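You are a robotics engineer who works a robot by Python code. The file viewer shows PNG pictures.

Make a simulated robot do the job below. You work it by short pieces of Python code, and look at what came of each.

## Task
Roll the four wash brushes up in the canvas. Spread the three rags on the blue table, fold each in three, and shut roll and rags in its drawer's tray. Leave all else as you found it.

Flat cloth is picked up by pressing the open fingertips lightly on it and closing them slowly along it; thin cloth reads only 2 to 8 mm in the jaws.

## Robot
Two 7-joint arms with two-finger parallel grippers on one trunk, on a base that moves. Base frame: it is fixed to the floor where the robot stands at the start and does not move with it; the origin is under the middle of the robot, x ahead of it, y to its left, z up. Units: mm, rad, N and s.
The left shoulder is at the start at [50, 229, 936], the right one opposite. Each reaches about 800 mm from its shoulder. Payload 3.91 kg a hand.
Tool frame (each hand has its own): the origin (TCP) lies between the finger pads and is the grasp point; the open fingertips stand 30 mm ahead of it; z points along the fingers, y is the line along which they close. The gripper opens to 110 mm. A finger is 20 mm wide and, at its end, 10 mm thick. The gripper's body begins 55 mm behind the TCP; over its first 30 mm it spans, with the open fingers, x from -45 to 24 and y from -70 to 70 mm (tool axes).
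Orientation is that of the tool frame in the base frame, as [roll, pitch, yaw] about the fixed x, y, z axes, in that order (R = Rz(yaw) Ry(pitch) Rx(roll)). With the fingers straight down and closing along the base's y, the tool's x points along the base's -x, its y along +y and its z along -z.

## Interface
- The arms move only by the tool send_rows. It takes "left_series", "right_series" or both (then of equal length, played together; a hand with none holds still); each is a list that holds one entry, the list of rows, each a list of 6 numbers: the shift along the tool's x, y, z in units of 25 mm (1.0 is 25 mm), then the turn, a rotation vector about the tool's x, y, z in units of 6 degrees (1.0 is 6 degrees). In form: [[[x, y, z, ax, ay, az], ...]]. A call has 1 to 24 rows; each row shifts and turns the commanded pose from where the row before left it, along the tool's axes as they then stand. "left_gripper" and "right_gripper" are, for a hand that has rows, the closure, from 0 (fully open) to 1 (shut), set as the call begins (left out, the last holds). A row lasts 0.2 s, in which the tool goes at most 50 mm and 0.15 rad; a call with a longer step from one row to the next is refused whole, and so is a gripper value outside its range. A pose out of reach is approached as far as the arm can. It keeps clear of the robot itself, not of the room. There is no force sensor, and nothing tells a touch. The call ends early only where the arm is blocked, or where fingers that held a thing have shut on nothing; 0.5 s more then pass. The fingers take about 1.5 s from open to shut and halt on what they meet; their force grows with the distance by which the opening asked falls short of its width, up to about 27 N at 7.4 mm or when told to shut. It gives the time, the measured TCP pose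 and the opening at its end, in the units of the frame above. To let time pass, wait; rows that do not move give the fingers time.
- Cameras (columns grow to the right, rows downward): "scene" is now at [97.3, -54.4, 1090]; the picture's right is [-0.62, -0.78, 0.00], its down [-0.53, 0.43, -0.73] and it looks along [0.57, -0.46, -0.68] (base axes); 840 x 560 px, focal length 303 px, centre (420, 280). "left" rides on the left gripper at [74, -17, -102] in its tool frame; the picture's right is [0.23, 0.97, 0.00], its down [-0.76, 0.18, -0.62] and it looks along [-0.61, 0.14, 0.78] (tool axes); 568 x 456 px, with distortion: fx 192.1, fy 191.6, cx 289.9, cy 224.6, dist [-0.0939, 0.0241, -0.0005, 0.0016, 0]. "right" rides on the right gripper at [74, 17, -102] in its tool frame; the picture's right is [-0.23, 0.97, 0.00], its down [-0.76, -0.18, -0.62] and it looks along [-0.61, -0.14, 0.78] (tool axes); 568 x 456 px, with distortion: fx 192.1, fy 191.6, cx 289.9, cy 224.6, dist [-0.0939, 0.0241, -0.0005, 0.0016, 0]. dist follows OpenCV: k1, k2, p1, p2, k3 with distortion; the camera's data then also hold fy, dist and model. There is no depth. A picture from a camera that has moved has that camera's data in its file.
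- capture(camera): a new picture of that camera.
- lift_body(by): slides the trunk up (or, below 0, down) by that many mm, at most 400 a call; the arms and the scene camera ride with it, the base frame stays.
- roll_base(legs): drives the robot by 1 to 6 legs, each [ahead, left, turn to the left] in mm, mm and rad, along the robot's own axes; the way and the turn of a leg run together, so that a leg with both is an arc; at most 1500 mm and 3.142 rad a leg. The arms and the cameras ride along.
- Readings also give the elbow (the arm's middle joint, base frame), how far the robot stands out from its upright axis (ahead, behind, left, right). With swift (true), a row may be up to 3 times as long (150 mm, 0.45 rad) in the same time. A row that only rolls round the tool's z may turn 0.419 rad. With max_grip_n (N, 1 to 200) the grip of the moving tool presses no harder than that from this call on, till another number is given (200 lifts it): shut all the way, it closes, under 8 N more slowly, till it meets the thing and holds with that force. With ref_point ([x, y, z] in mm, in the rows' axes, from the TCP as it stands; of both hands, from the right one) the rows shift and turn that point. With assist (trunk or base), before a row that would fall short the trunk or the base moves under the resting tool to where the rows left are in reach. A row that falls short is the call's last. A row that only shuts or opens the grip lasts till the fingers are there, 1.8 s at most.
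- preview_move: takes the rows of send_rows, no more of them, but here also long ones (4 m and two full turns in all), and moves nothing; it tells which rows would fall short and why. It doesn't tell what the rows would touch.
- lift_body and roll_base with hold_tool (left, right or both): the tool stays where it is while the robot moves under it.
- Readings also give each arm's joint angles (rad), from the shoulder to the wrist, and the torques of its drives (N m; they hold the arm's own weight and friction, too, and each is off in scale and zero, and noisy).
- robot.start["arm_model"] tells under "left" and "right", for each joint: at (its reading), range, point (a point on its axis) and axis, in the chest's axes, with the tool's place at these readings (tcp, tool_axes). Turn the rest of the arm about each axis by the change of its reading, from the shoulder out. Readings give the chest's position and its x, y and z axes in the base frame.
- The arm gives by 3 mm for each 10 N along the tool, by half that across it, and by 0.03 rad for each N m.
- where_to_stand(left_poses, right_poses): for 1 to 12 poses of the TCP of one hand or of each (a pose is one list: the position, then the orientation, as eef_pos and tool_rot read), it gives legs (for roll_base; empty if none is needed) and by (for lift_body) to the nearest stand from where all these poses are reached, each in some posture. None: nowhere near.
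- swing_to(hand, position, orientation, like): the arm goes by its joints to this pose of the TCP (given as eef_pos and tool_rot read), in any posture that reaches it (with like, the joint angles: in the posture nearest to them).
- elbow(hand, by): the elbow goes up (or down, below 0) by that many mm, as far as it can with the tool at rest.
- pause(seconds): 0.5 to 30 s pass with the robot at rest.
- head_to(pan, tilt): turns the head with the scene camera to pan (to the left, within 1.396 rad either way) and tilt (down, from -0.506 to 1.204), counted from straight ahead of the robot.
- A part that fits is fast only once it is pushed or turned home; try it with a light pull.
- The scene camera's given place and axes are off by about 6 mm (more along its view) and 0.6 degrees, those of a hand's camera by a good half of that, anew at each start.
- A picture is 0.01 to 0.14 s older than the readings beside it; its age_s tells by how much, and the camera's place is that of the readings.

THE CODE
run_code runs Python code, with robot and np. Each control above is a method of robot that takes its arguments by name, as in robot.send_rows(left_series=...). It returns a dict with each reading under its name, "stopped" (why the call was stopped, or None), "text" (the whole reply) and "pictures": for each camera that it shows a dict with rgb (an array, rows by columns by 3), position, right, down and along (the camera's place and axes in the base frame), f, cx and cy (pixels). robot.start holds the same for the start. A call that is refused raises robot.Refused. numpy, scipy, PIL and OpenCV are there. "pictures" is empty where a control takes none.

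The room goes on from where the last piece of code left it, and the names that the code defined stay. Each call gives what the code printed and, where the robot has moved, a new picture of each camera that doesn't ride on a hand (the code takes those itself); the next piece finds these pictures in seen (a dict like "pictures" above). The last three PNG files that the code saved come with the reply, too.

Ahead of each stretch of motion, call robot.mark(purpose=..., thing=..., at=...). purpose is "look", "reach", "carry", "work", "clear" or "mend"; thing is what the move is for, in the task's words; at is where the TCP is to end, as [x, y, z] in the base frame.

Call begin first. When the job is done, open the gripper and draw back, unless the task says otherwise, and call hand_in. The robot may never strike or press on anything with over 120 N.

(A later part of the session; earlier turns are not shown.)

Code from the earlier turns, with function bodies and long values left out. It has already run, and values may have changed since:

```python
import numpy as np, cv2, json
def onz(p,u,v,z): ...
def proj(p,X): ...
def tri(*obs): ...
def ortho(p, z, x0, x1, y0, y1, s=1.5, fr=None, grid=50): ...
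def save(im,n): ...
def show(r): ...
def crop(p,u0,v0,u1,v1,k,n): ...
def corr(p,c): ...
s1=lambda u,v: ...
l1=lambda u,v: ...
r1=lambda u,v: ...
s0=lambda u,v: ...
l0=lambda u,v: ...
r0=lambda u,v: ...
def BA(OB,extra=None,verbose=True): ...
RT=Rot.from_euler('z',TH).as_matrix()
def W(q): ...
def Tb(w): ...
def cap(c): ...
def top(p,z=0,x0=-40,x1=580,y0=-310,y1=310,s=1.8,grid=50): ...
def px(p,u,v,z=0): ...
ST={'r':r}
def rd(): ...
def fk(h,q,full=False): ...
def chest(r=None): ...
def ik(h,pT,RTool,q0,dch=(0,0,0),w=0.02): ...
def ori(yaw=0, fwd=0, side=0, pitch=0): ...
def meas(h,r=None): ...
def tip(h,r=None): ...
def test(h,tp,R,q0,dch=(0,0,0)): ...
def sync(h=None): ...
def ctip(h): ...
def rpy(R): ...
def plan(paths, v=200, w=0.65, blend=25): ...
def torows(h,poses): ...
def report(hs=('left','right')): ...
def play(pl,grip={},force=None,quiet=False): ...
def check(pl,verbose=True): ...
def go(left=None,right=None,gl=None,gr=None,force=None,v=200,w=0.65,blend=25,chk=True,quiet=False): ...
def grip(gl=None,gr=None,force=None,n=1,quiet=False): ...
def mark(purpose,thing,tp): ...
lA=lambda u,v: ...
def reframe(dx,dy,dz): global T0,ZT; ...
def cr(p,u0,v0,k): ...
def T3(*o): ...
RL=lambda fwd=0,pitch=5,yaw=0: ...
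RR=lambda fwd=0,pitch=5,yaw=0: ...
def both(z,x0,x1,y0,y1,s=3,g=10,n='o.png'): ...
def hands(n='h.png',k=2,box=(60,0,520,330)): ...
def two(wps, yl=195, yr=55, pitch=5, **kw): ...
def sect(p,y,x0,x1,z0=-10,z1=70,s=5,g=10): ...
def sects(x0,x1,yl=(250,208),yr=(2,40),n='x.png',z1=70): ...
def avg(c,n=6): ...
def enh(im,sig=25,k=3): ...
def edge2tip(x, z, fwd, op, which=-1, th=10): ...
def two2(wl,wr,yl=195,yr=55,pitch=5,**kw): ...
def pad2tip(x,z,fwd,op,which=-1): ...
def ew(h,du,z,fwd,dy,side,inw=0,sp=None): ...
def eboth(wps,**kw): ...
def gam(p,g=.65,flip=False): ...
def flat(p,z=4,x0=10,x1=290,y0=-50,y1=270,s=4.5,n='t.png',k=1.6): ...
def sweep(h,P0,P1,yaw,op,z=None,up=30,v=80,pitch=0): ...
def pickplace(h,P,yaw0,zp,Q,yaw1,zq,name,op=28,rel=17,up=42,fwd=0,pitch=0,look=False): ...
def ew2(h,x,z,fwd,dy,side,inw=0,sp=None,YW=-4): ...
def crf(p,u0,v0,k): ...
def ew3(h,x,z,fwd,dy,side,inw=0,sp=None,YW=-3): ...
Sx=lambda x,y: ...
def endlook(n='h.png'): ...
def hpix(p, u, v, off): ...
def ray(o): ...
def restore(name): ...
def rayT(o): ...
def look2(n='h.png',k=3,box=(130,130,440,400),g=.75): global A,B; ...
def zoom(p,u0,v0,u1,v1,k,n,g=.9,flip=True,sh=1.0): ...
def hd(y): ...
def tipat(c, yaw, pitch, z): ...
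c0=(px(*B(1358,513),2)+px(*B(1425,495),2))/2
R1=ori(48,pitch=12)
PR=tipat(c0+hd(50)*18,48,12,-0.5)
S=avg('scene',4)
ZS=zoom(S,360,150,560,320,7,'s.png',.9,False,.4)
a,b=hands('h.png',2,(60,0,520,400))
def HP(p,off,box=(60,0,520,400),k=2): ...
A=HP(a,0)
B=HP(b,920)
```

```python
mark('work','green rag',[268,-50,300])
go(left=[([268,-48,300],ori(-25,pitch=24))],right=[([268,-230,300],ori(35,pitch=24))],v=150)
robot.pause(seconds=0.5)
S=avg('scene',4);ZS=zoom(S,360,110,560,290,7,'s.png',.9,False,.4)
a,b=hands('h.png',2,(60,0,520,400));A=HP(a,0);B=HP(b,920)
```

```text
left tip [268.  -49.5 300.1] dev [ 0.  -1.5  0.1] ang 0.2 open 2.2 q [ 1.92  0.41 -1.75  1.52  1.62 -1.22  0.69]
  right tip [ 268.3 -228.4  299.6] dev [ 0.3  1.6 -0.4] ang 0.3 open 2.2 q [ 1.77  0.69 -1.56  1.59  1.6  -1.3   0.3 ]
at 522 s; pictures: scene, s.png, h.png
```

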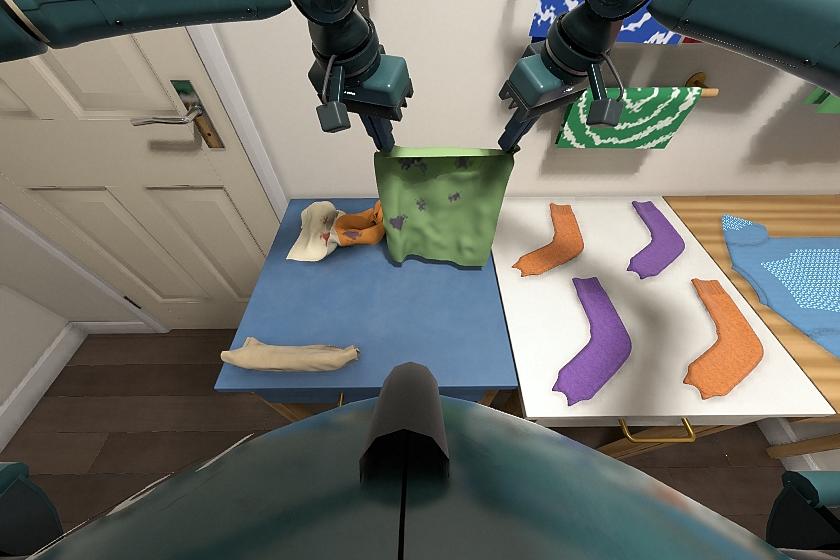

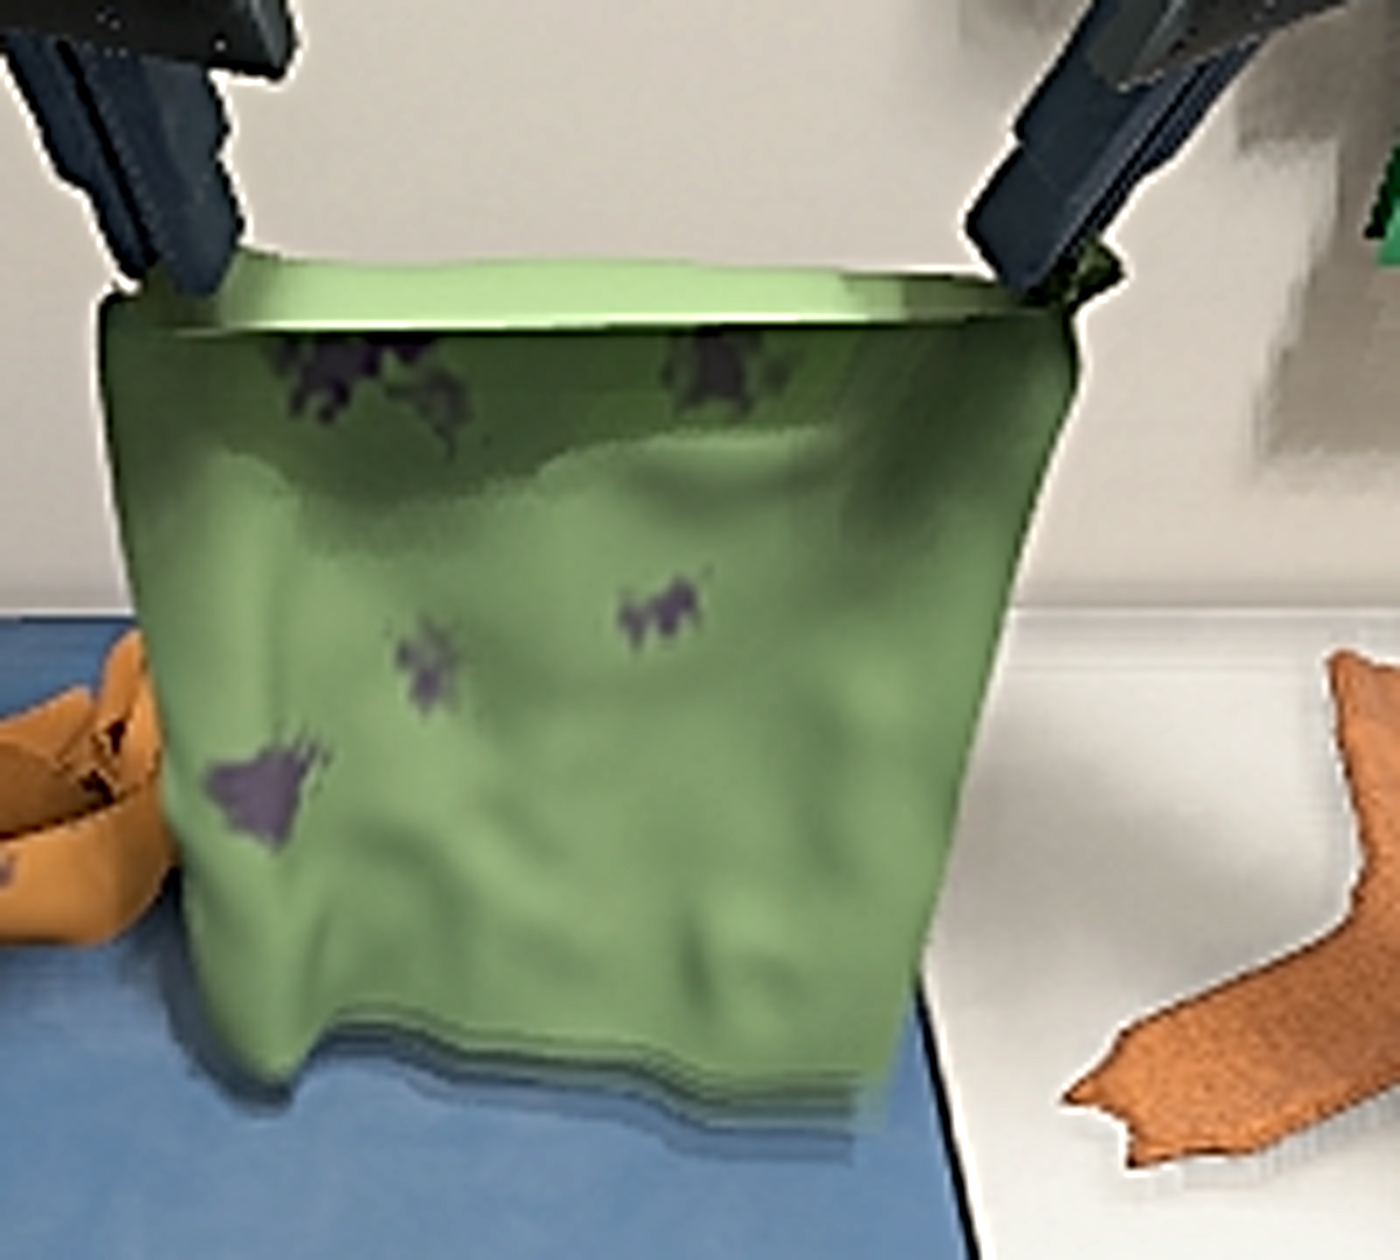

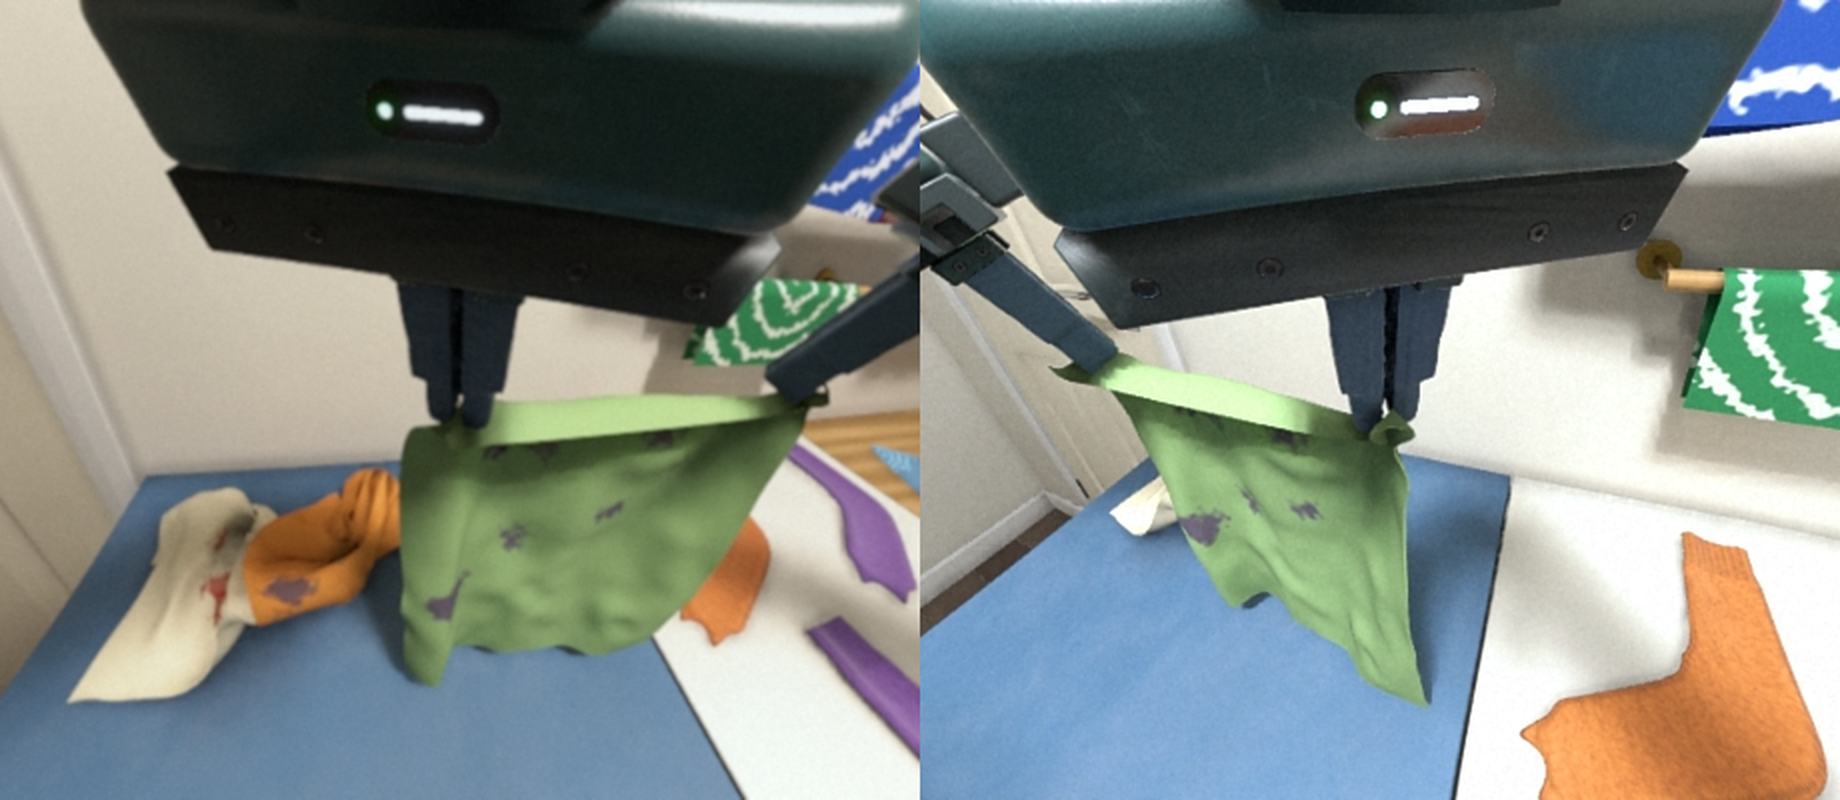

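```python
mark('work','green rag',[40,-51,8])
R0=ori(-25,pitch=24);R1=ori(36,pitch=22)
wl=[([335,-51,296],R0,110),([285,-51,262],R0,110),([150,-51,135],R0,140),([75,-51,50],ori(-25,pitch=22),120),([44,-51,14],ori(-25,pitch=22),80)]
wr=[([335,-228,296],R1,110),([285,-228,262],R1,110),([150,-228,135],ori(38,pitch=18),140),([75,-228,50],ori(40,pitch=14),120),([44,-228,14],ori(40,pitch=12),80)]
go(left=wl,right=wr,blend=30)
S=avg('scene',4);flat(S,3,-10,370,-290,40,3.4,'t.png',.8)
a,b=look2()
```

```text
left tip [ 44.3 -51.4  13.3] dev [ 0.3 -0.4 -0.7] ang 0.2 open 2.2 q [ 1.42  0.4  -2.15  2.14  0.64 -1.13  1.65]
  right tip [  43.2 -226.6   14.4] dev [-0.8  1.4  0.4] ang 0.3 open 2.2 q [ 1.27  0.82 -1.92  2.17  0.89 -1.1   0.84]
at 527 s; pictures: scene, t.png, h.png
```

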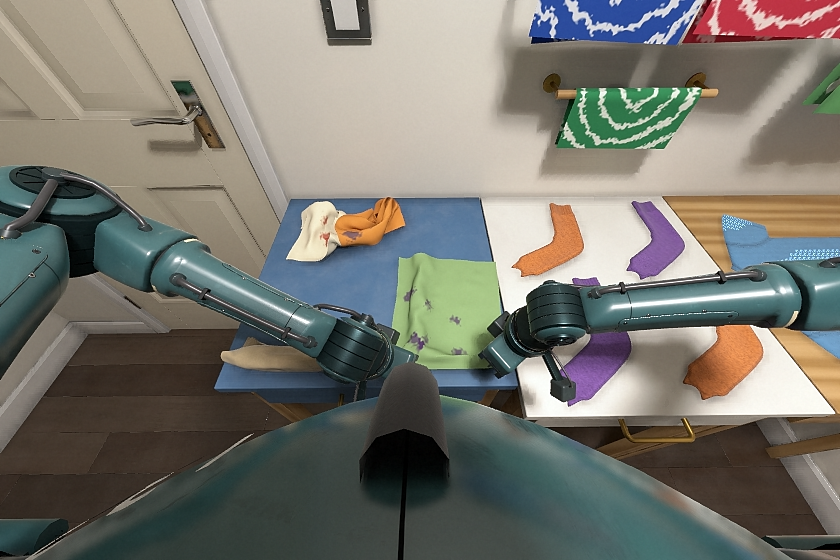

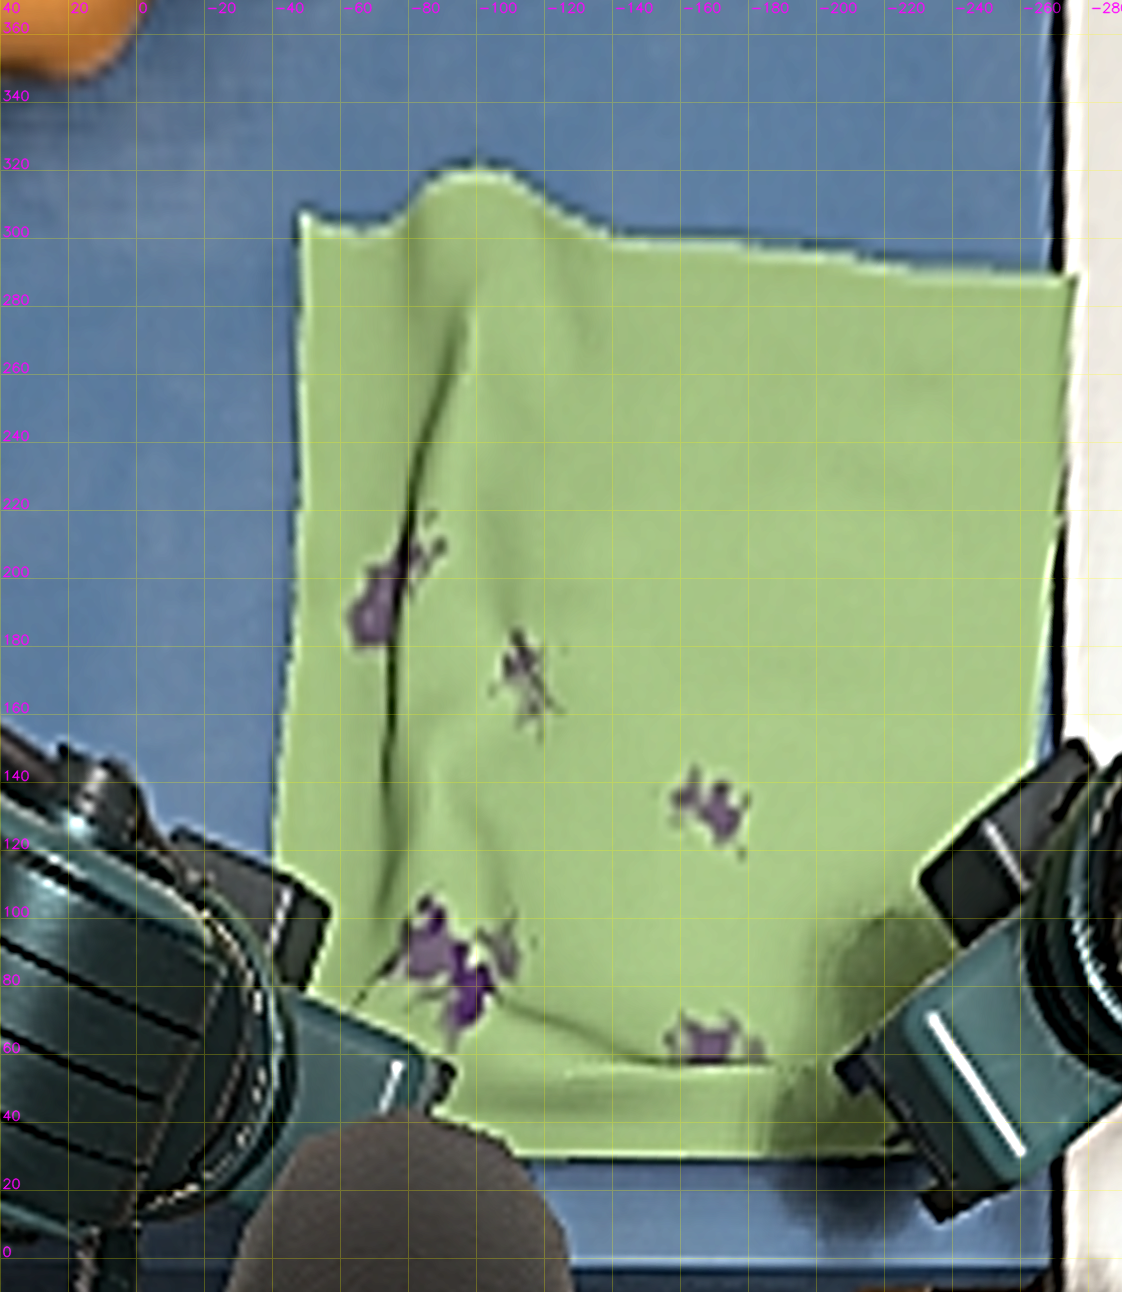

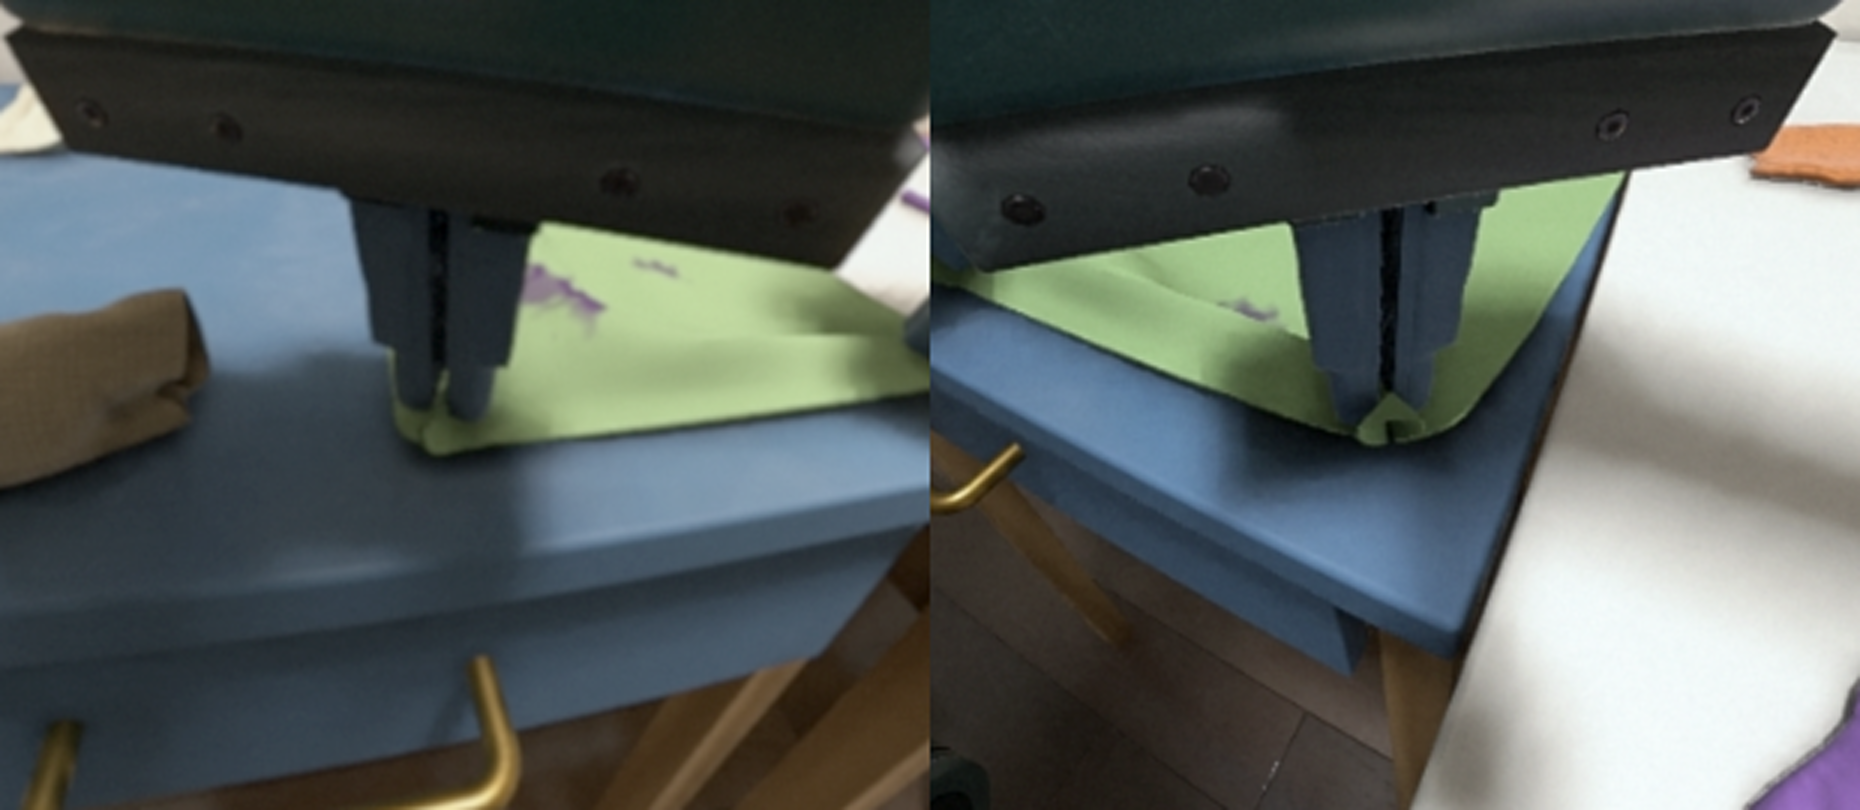

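```python
mark('work','green rag',[14,-48,3])
R0=ori(-22,pitch=18);R1=ori(44,pitch=12)
go(left=[([18,-49,10],R0),([15,-48,3.2],R0)],right=[([30,-226,10],R1),([27,-226,3.6],R1)],v=60,blend=4)
grip(26,32,quiet=True)
mark('clear','green rag',[40,-40,60])
go(left=[([15,-48,20],R0),([30,-30,65],ori(-35,pitch=20))],right=[([27,-226,20],R1),([40,-235,65],ori(44,pitch=18))],blend=8)
S=avg('scene',4);flat(S,3,-30,350,-290,40,3.4,'t.png',.8)
a,b=look2()
```

```text
left tip [ 16.5 -49.3   5.7] dev [ 1.5 -1.3  2.5] ang 0.6 open 2.2 q [ 1.38  0.38 -2.14  2.17  0.68 -1.19  1.7 ]
  right tip [  26.7 -224.5    4.6] dev [-0.3  1.5  1. ] ang 0.3 open 2.2 q [ 1.27  0.81 -1.97  2.19  0.86 -1.07  0.82]
  left tip [ 30.2 -29.7  64.8] dev [ 0.2  0.3 -0.2] ang 0.3 open 26.3 q [ 1.59  0.52 -2.15  2.3   0.79 -1.06  1.43]
  right tip [  39.6 -235.5   64.9] dev [-0.4 -0.5 -0.1] ang 0.2 open 32.2 q [ 1.38  0.96 -1.91  2.33  0.91 -1.06  0.76]
at 530 s; pictures: scene, t.png, h.png
```

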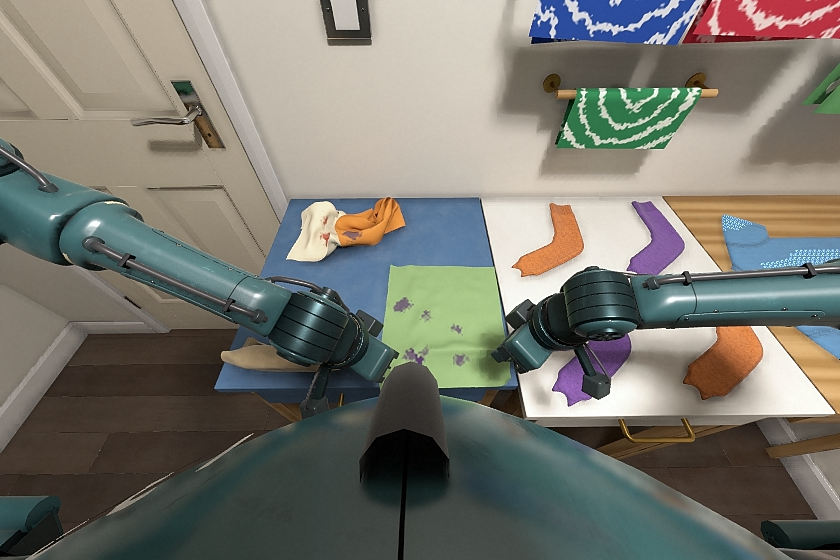

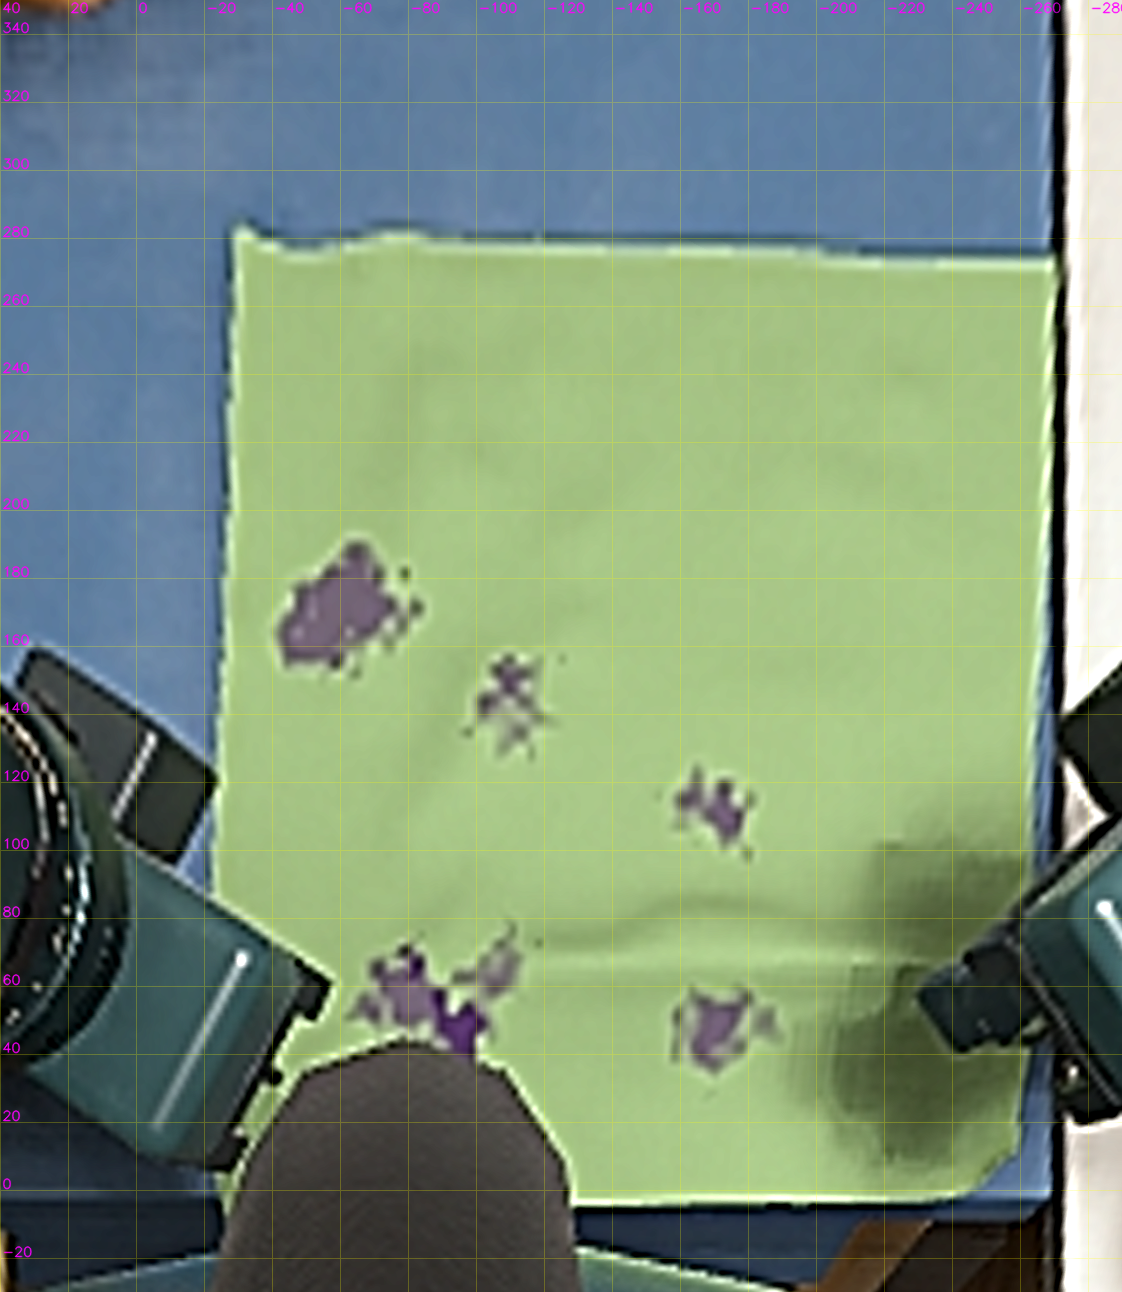

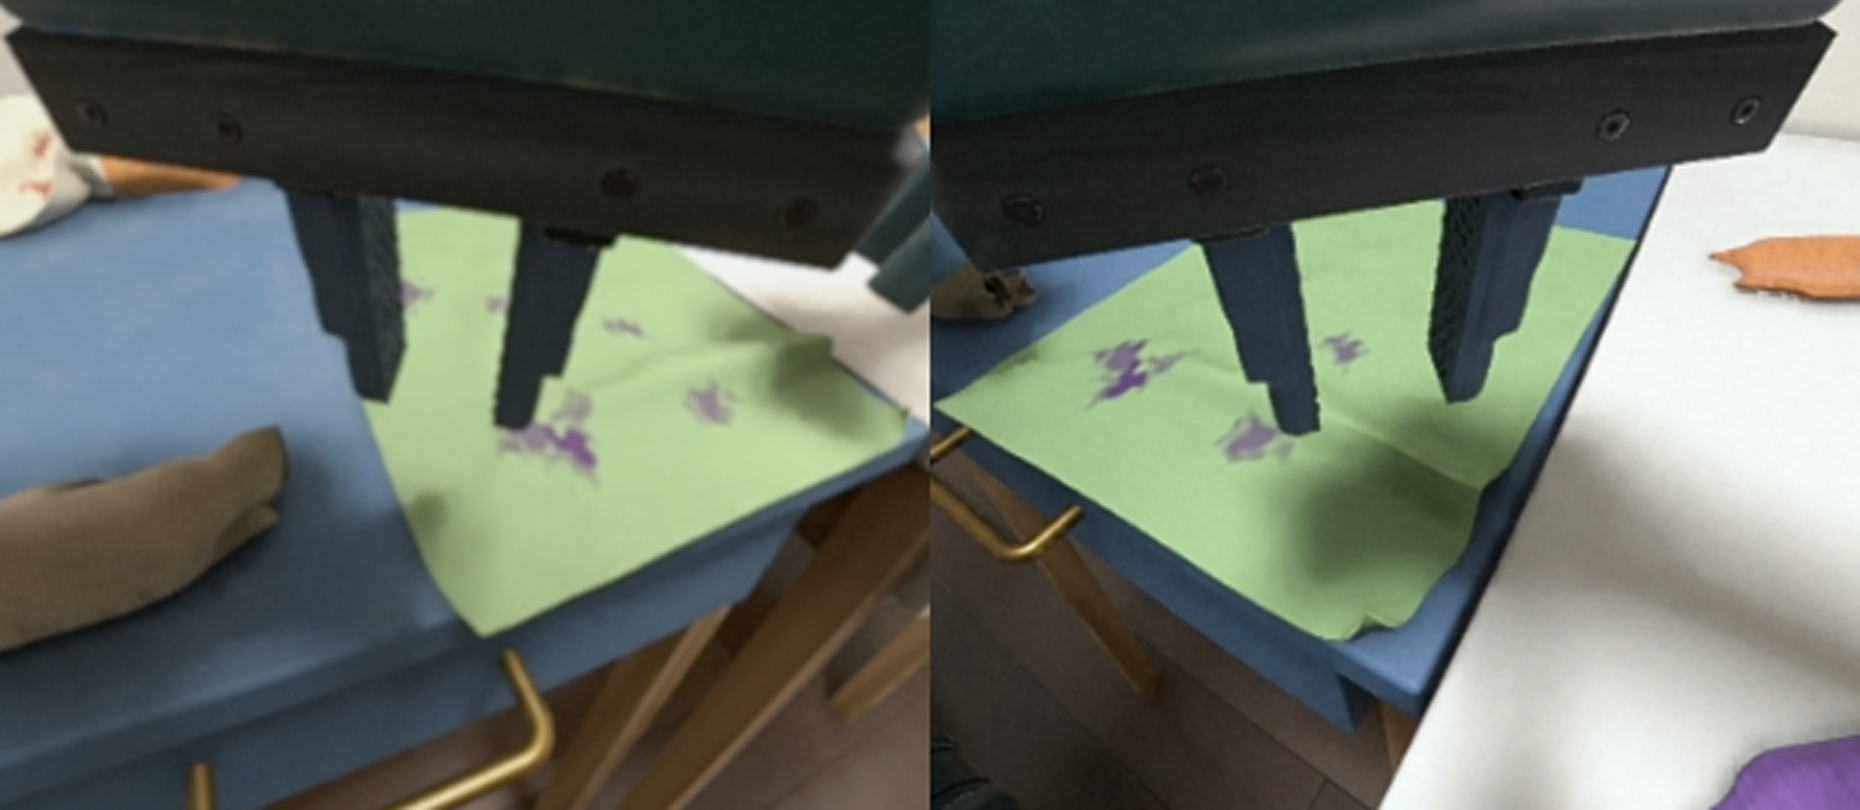

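```python
mark('reach','orange rag',[110,-140,65])
r=robot.roll_base(legs=[[75,95,0]]);ST['r']=r;sync();print(r['stopped'],Tb(chest()[0]),(RT.T@chest()[1]).round(3));report()
S=avg('scene',10)
print(proj(S,W(np.array([[540,270,0],[280,-100,0.]]))))
ZS=zoom(S,310,195,470,295,11,'s.png',.9,False,.6)
save(top(S,5,260,560,-100,260,4,20),'t.png')
```

```text
None [-223.37    3.13  407.6 ] [[ 1.    0.01 -0.  ]
 [-0.01  1.   -0.  ]
 [ 0.    0.    1.  ]]
  left tip [107.   63.5  64.8] dev [0. 0. 0.] ang 0.0 open 26.3 q [ 1.59  0.52 -2.15  2.3   0.79 -1.06  1.43]
  right tip [ 116.7 -141.3   65. ] dev [0. 0. 0.] ang 0.0 open 32.2 q [ 1.38  0.96 -1.91  2.33  0.91 -1.06  0.76]
[[317.39 215.64]
 [463.09 292.21]]
at 531 s; pictures: scene, s.png, t.png
```

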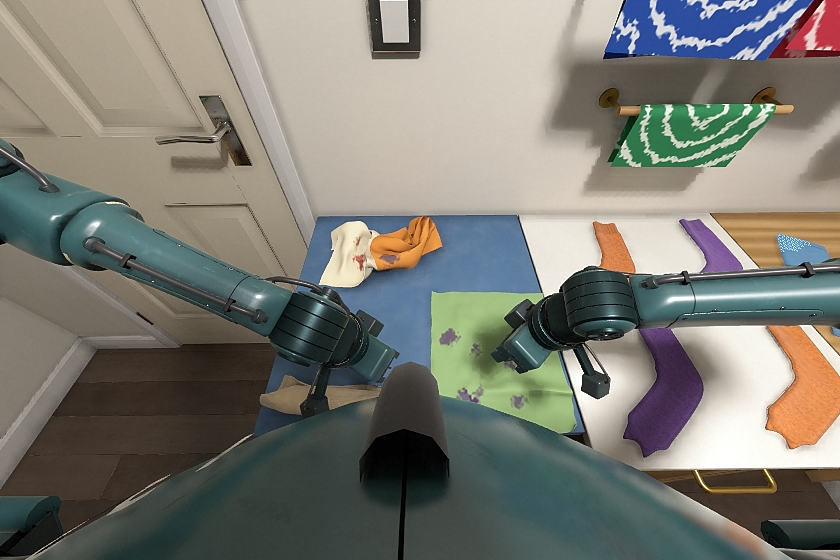

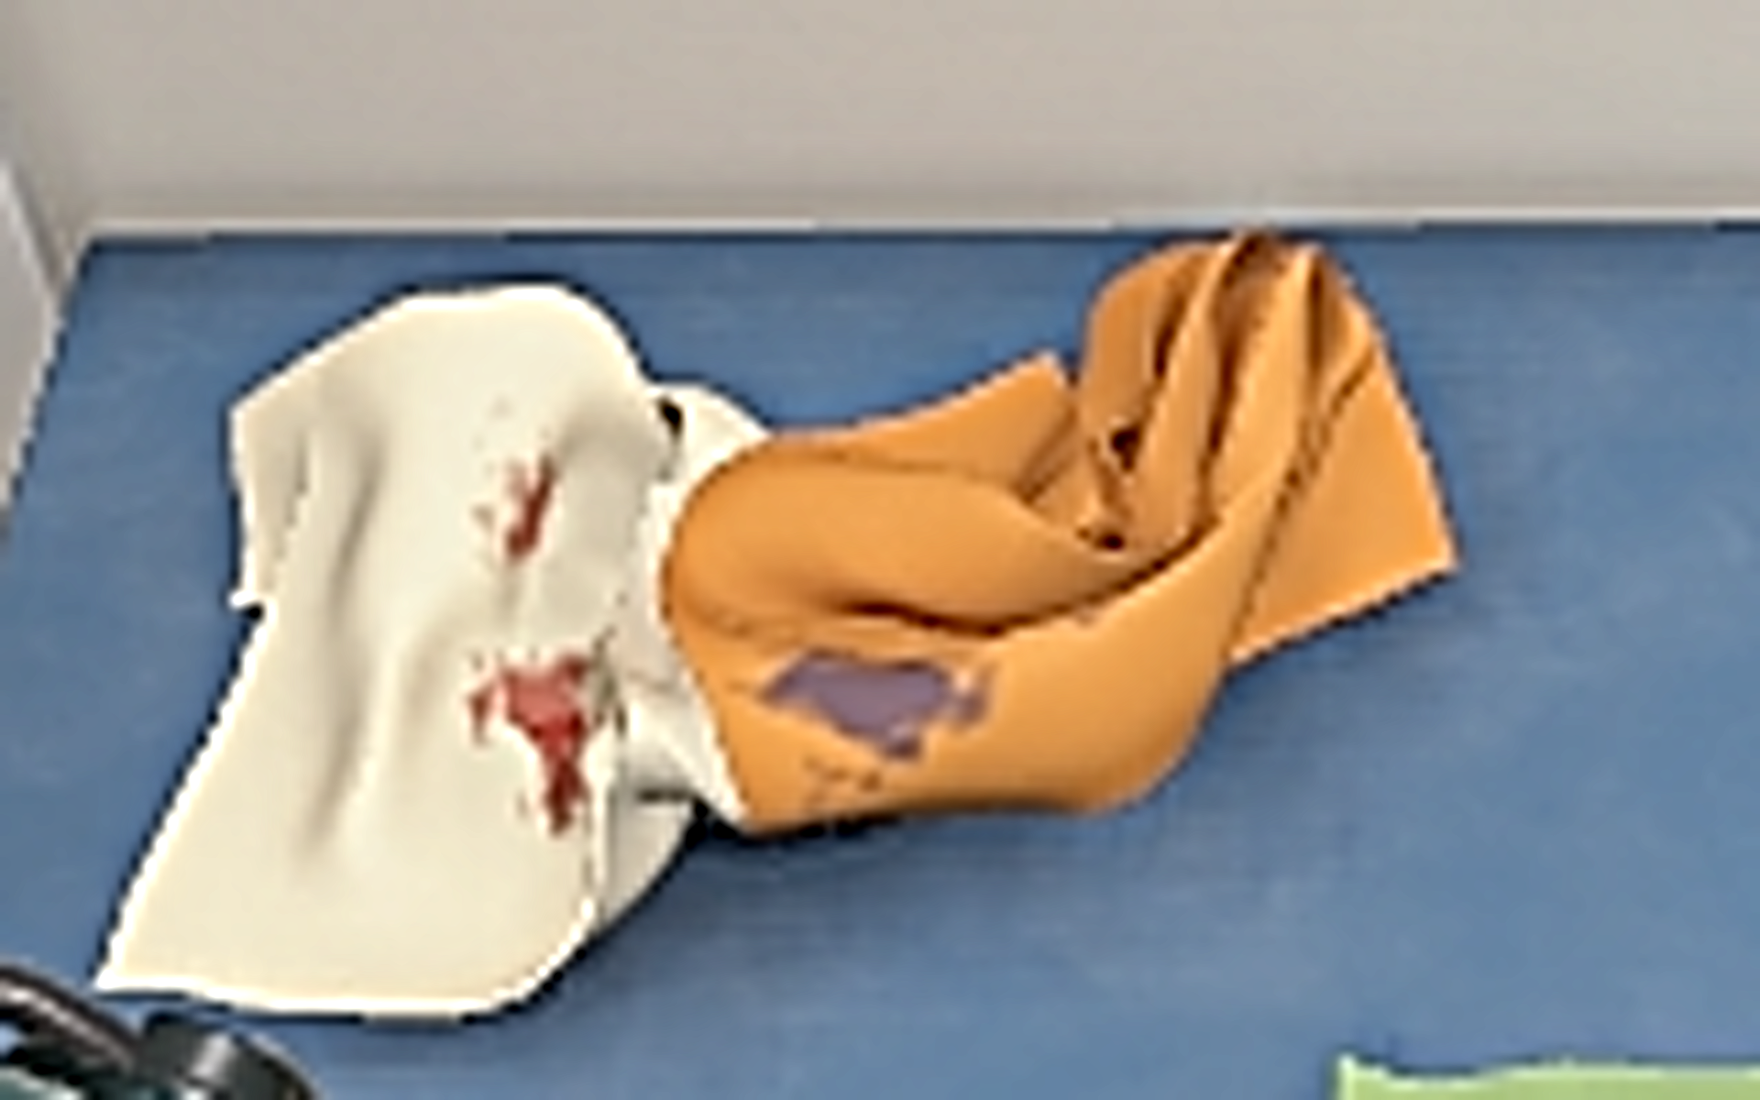

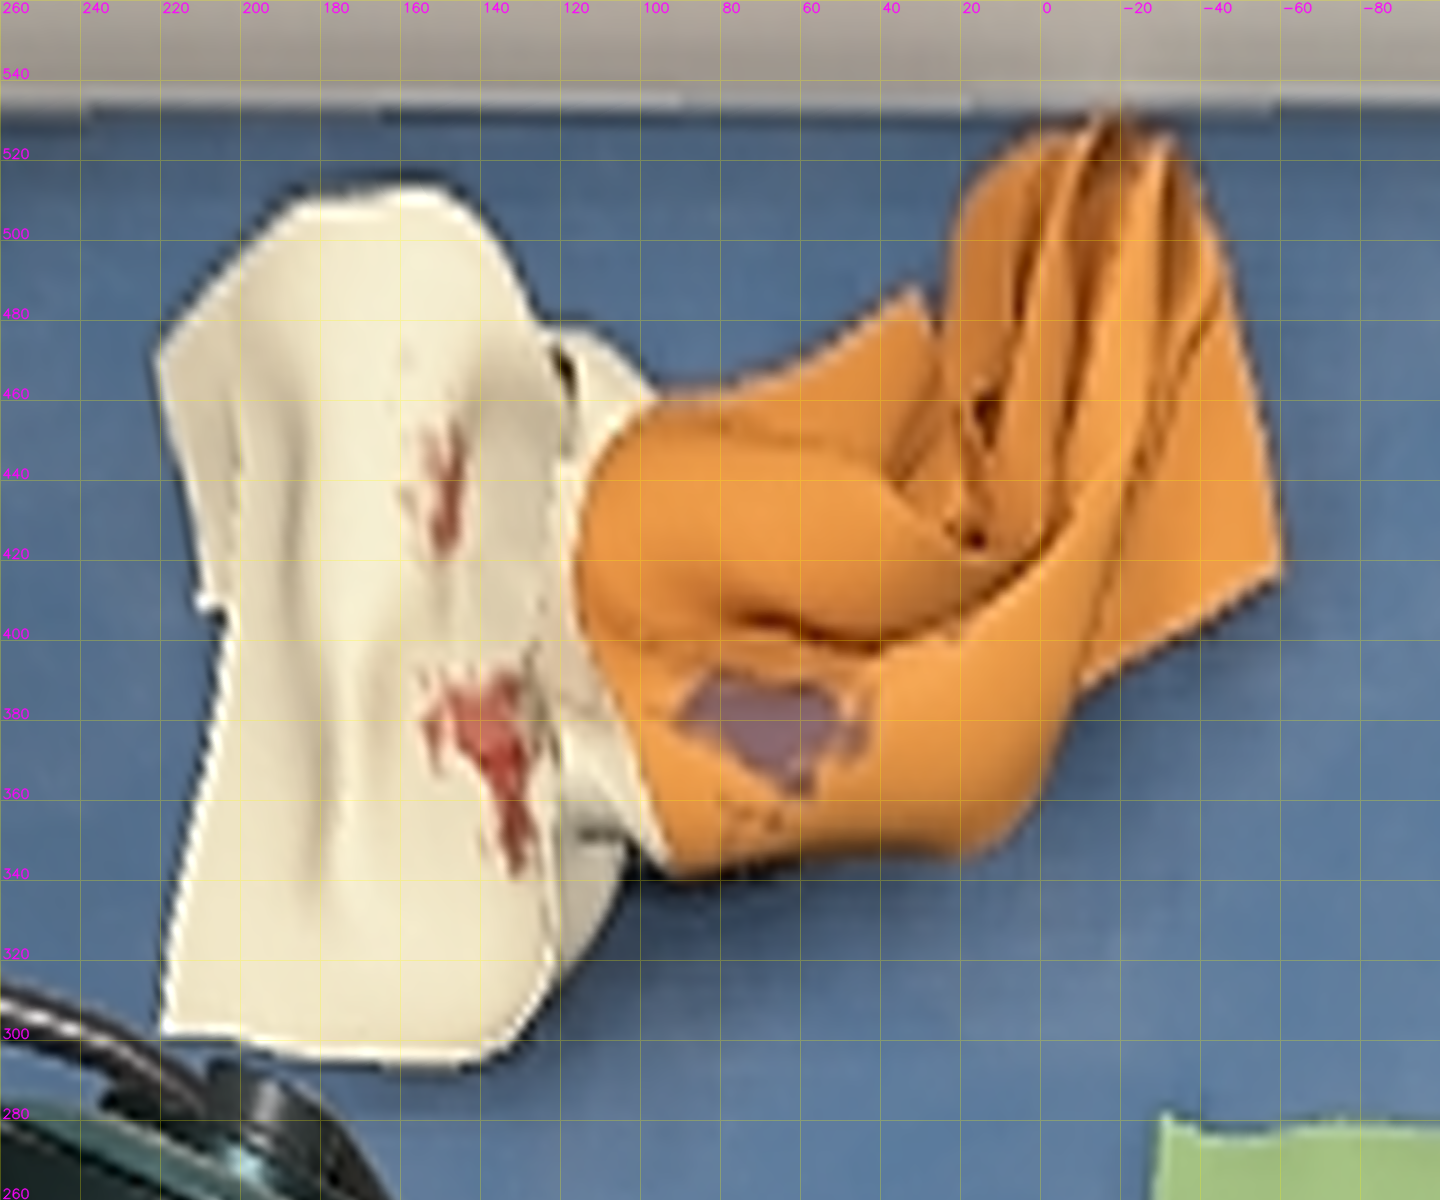

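```python
R1=ori(48,pitch=26)
mark('reach','orange rag',[432,-33,4])
go(right=[([330,-95,75],ori(46,pitch=24)),([415,-52,45],R1)],gr=31,blend=30)
b=avg('right',6);ZB=zoom(b,150,170,400,330,6,'b.png',1.0)
print(T3(ZS(1457,565),ZB(800,700)))
```

```text
right tip [415.3 -51.1  45.2] dev [0.3 0.9 0.2] ang 0.4 open 32.2 q [ 1.31  0.28 -1.67  0.96  1.55 -0.85 -0.18]
(array([405.9, -59.1,  21.3]), [3.6, 3.6])
at 533 s; pictures: scene, b.png
```

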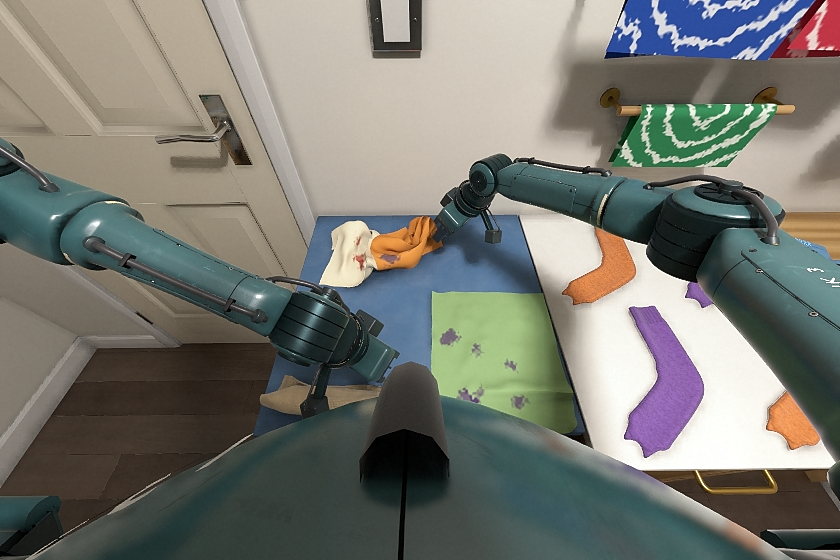

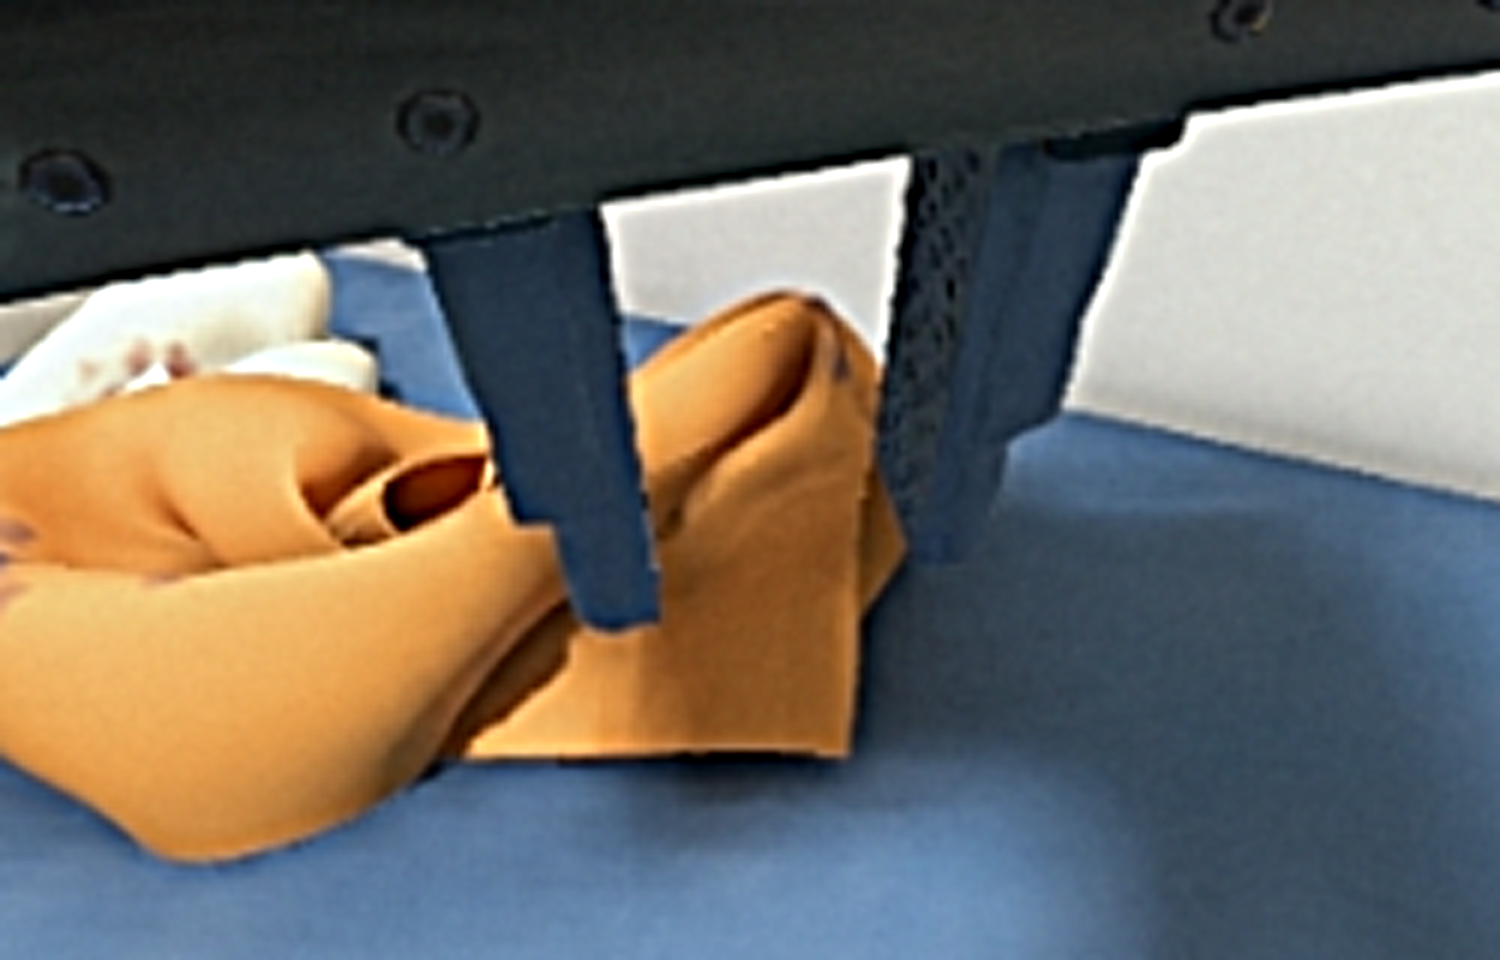

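```python
X,e_=T3(ZS(1457,565),ZB(850,755));print(X,e_)
print(T3(ZS(1375,345),ZB(868,420)),px(*ZB(905,550),2),px(*ZB(865,612),2),px(*ZB(470,757),2),px(*ZB(570,670),3))
PR=tipat(X+hd(68)*23,52,24,-0.5);R1=ori(52,pitch=24);print(PR)
go(right=[(PR+[-2,-3,20],R1),(PR,R1,60)],blend=8)
b=avg('right',3);ZB=zoom(b,150,170,400,330,5,'b0.png',1.0)
grip(gr=0,force=20)
b=avg('right',3);ZB=zoom(b,150,170,400,330,5,'b.png',1.0)
```

```text
[415.5 -60.7   7.4] [0.7, 0.7]
(array([452. , -43.1,  39.9]), [1.0, 1.0]) [470.12 -38.09   2.  ] [450.79 -41.14   2.  ] [389.7   -5.77   2.  ] [412.26  -6.17   3.  ]
[429.74 -32.18   3.57]
  right tip [430.8 -31.4   6.5] dev [1.1 0.8 3. ] ang 0.4 open 30.3 q [ 1.23  0.06 -1.59  0.55  1.63 -0.87 -0.49]
  right tip [430.6 -30.3   7. ] dev [0.8 1.9 3.5] ang 0.6 open 8.5 q [ 1.23  0.07 -1.59  0.57  1.62 -0.87 -0.49]
at 536 s; pictures: scene, b0.png, b.png
```

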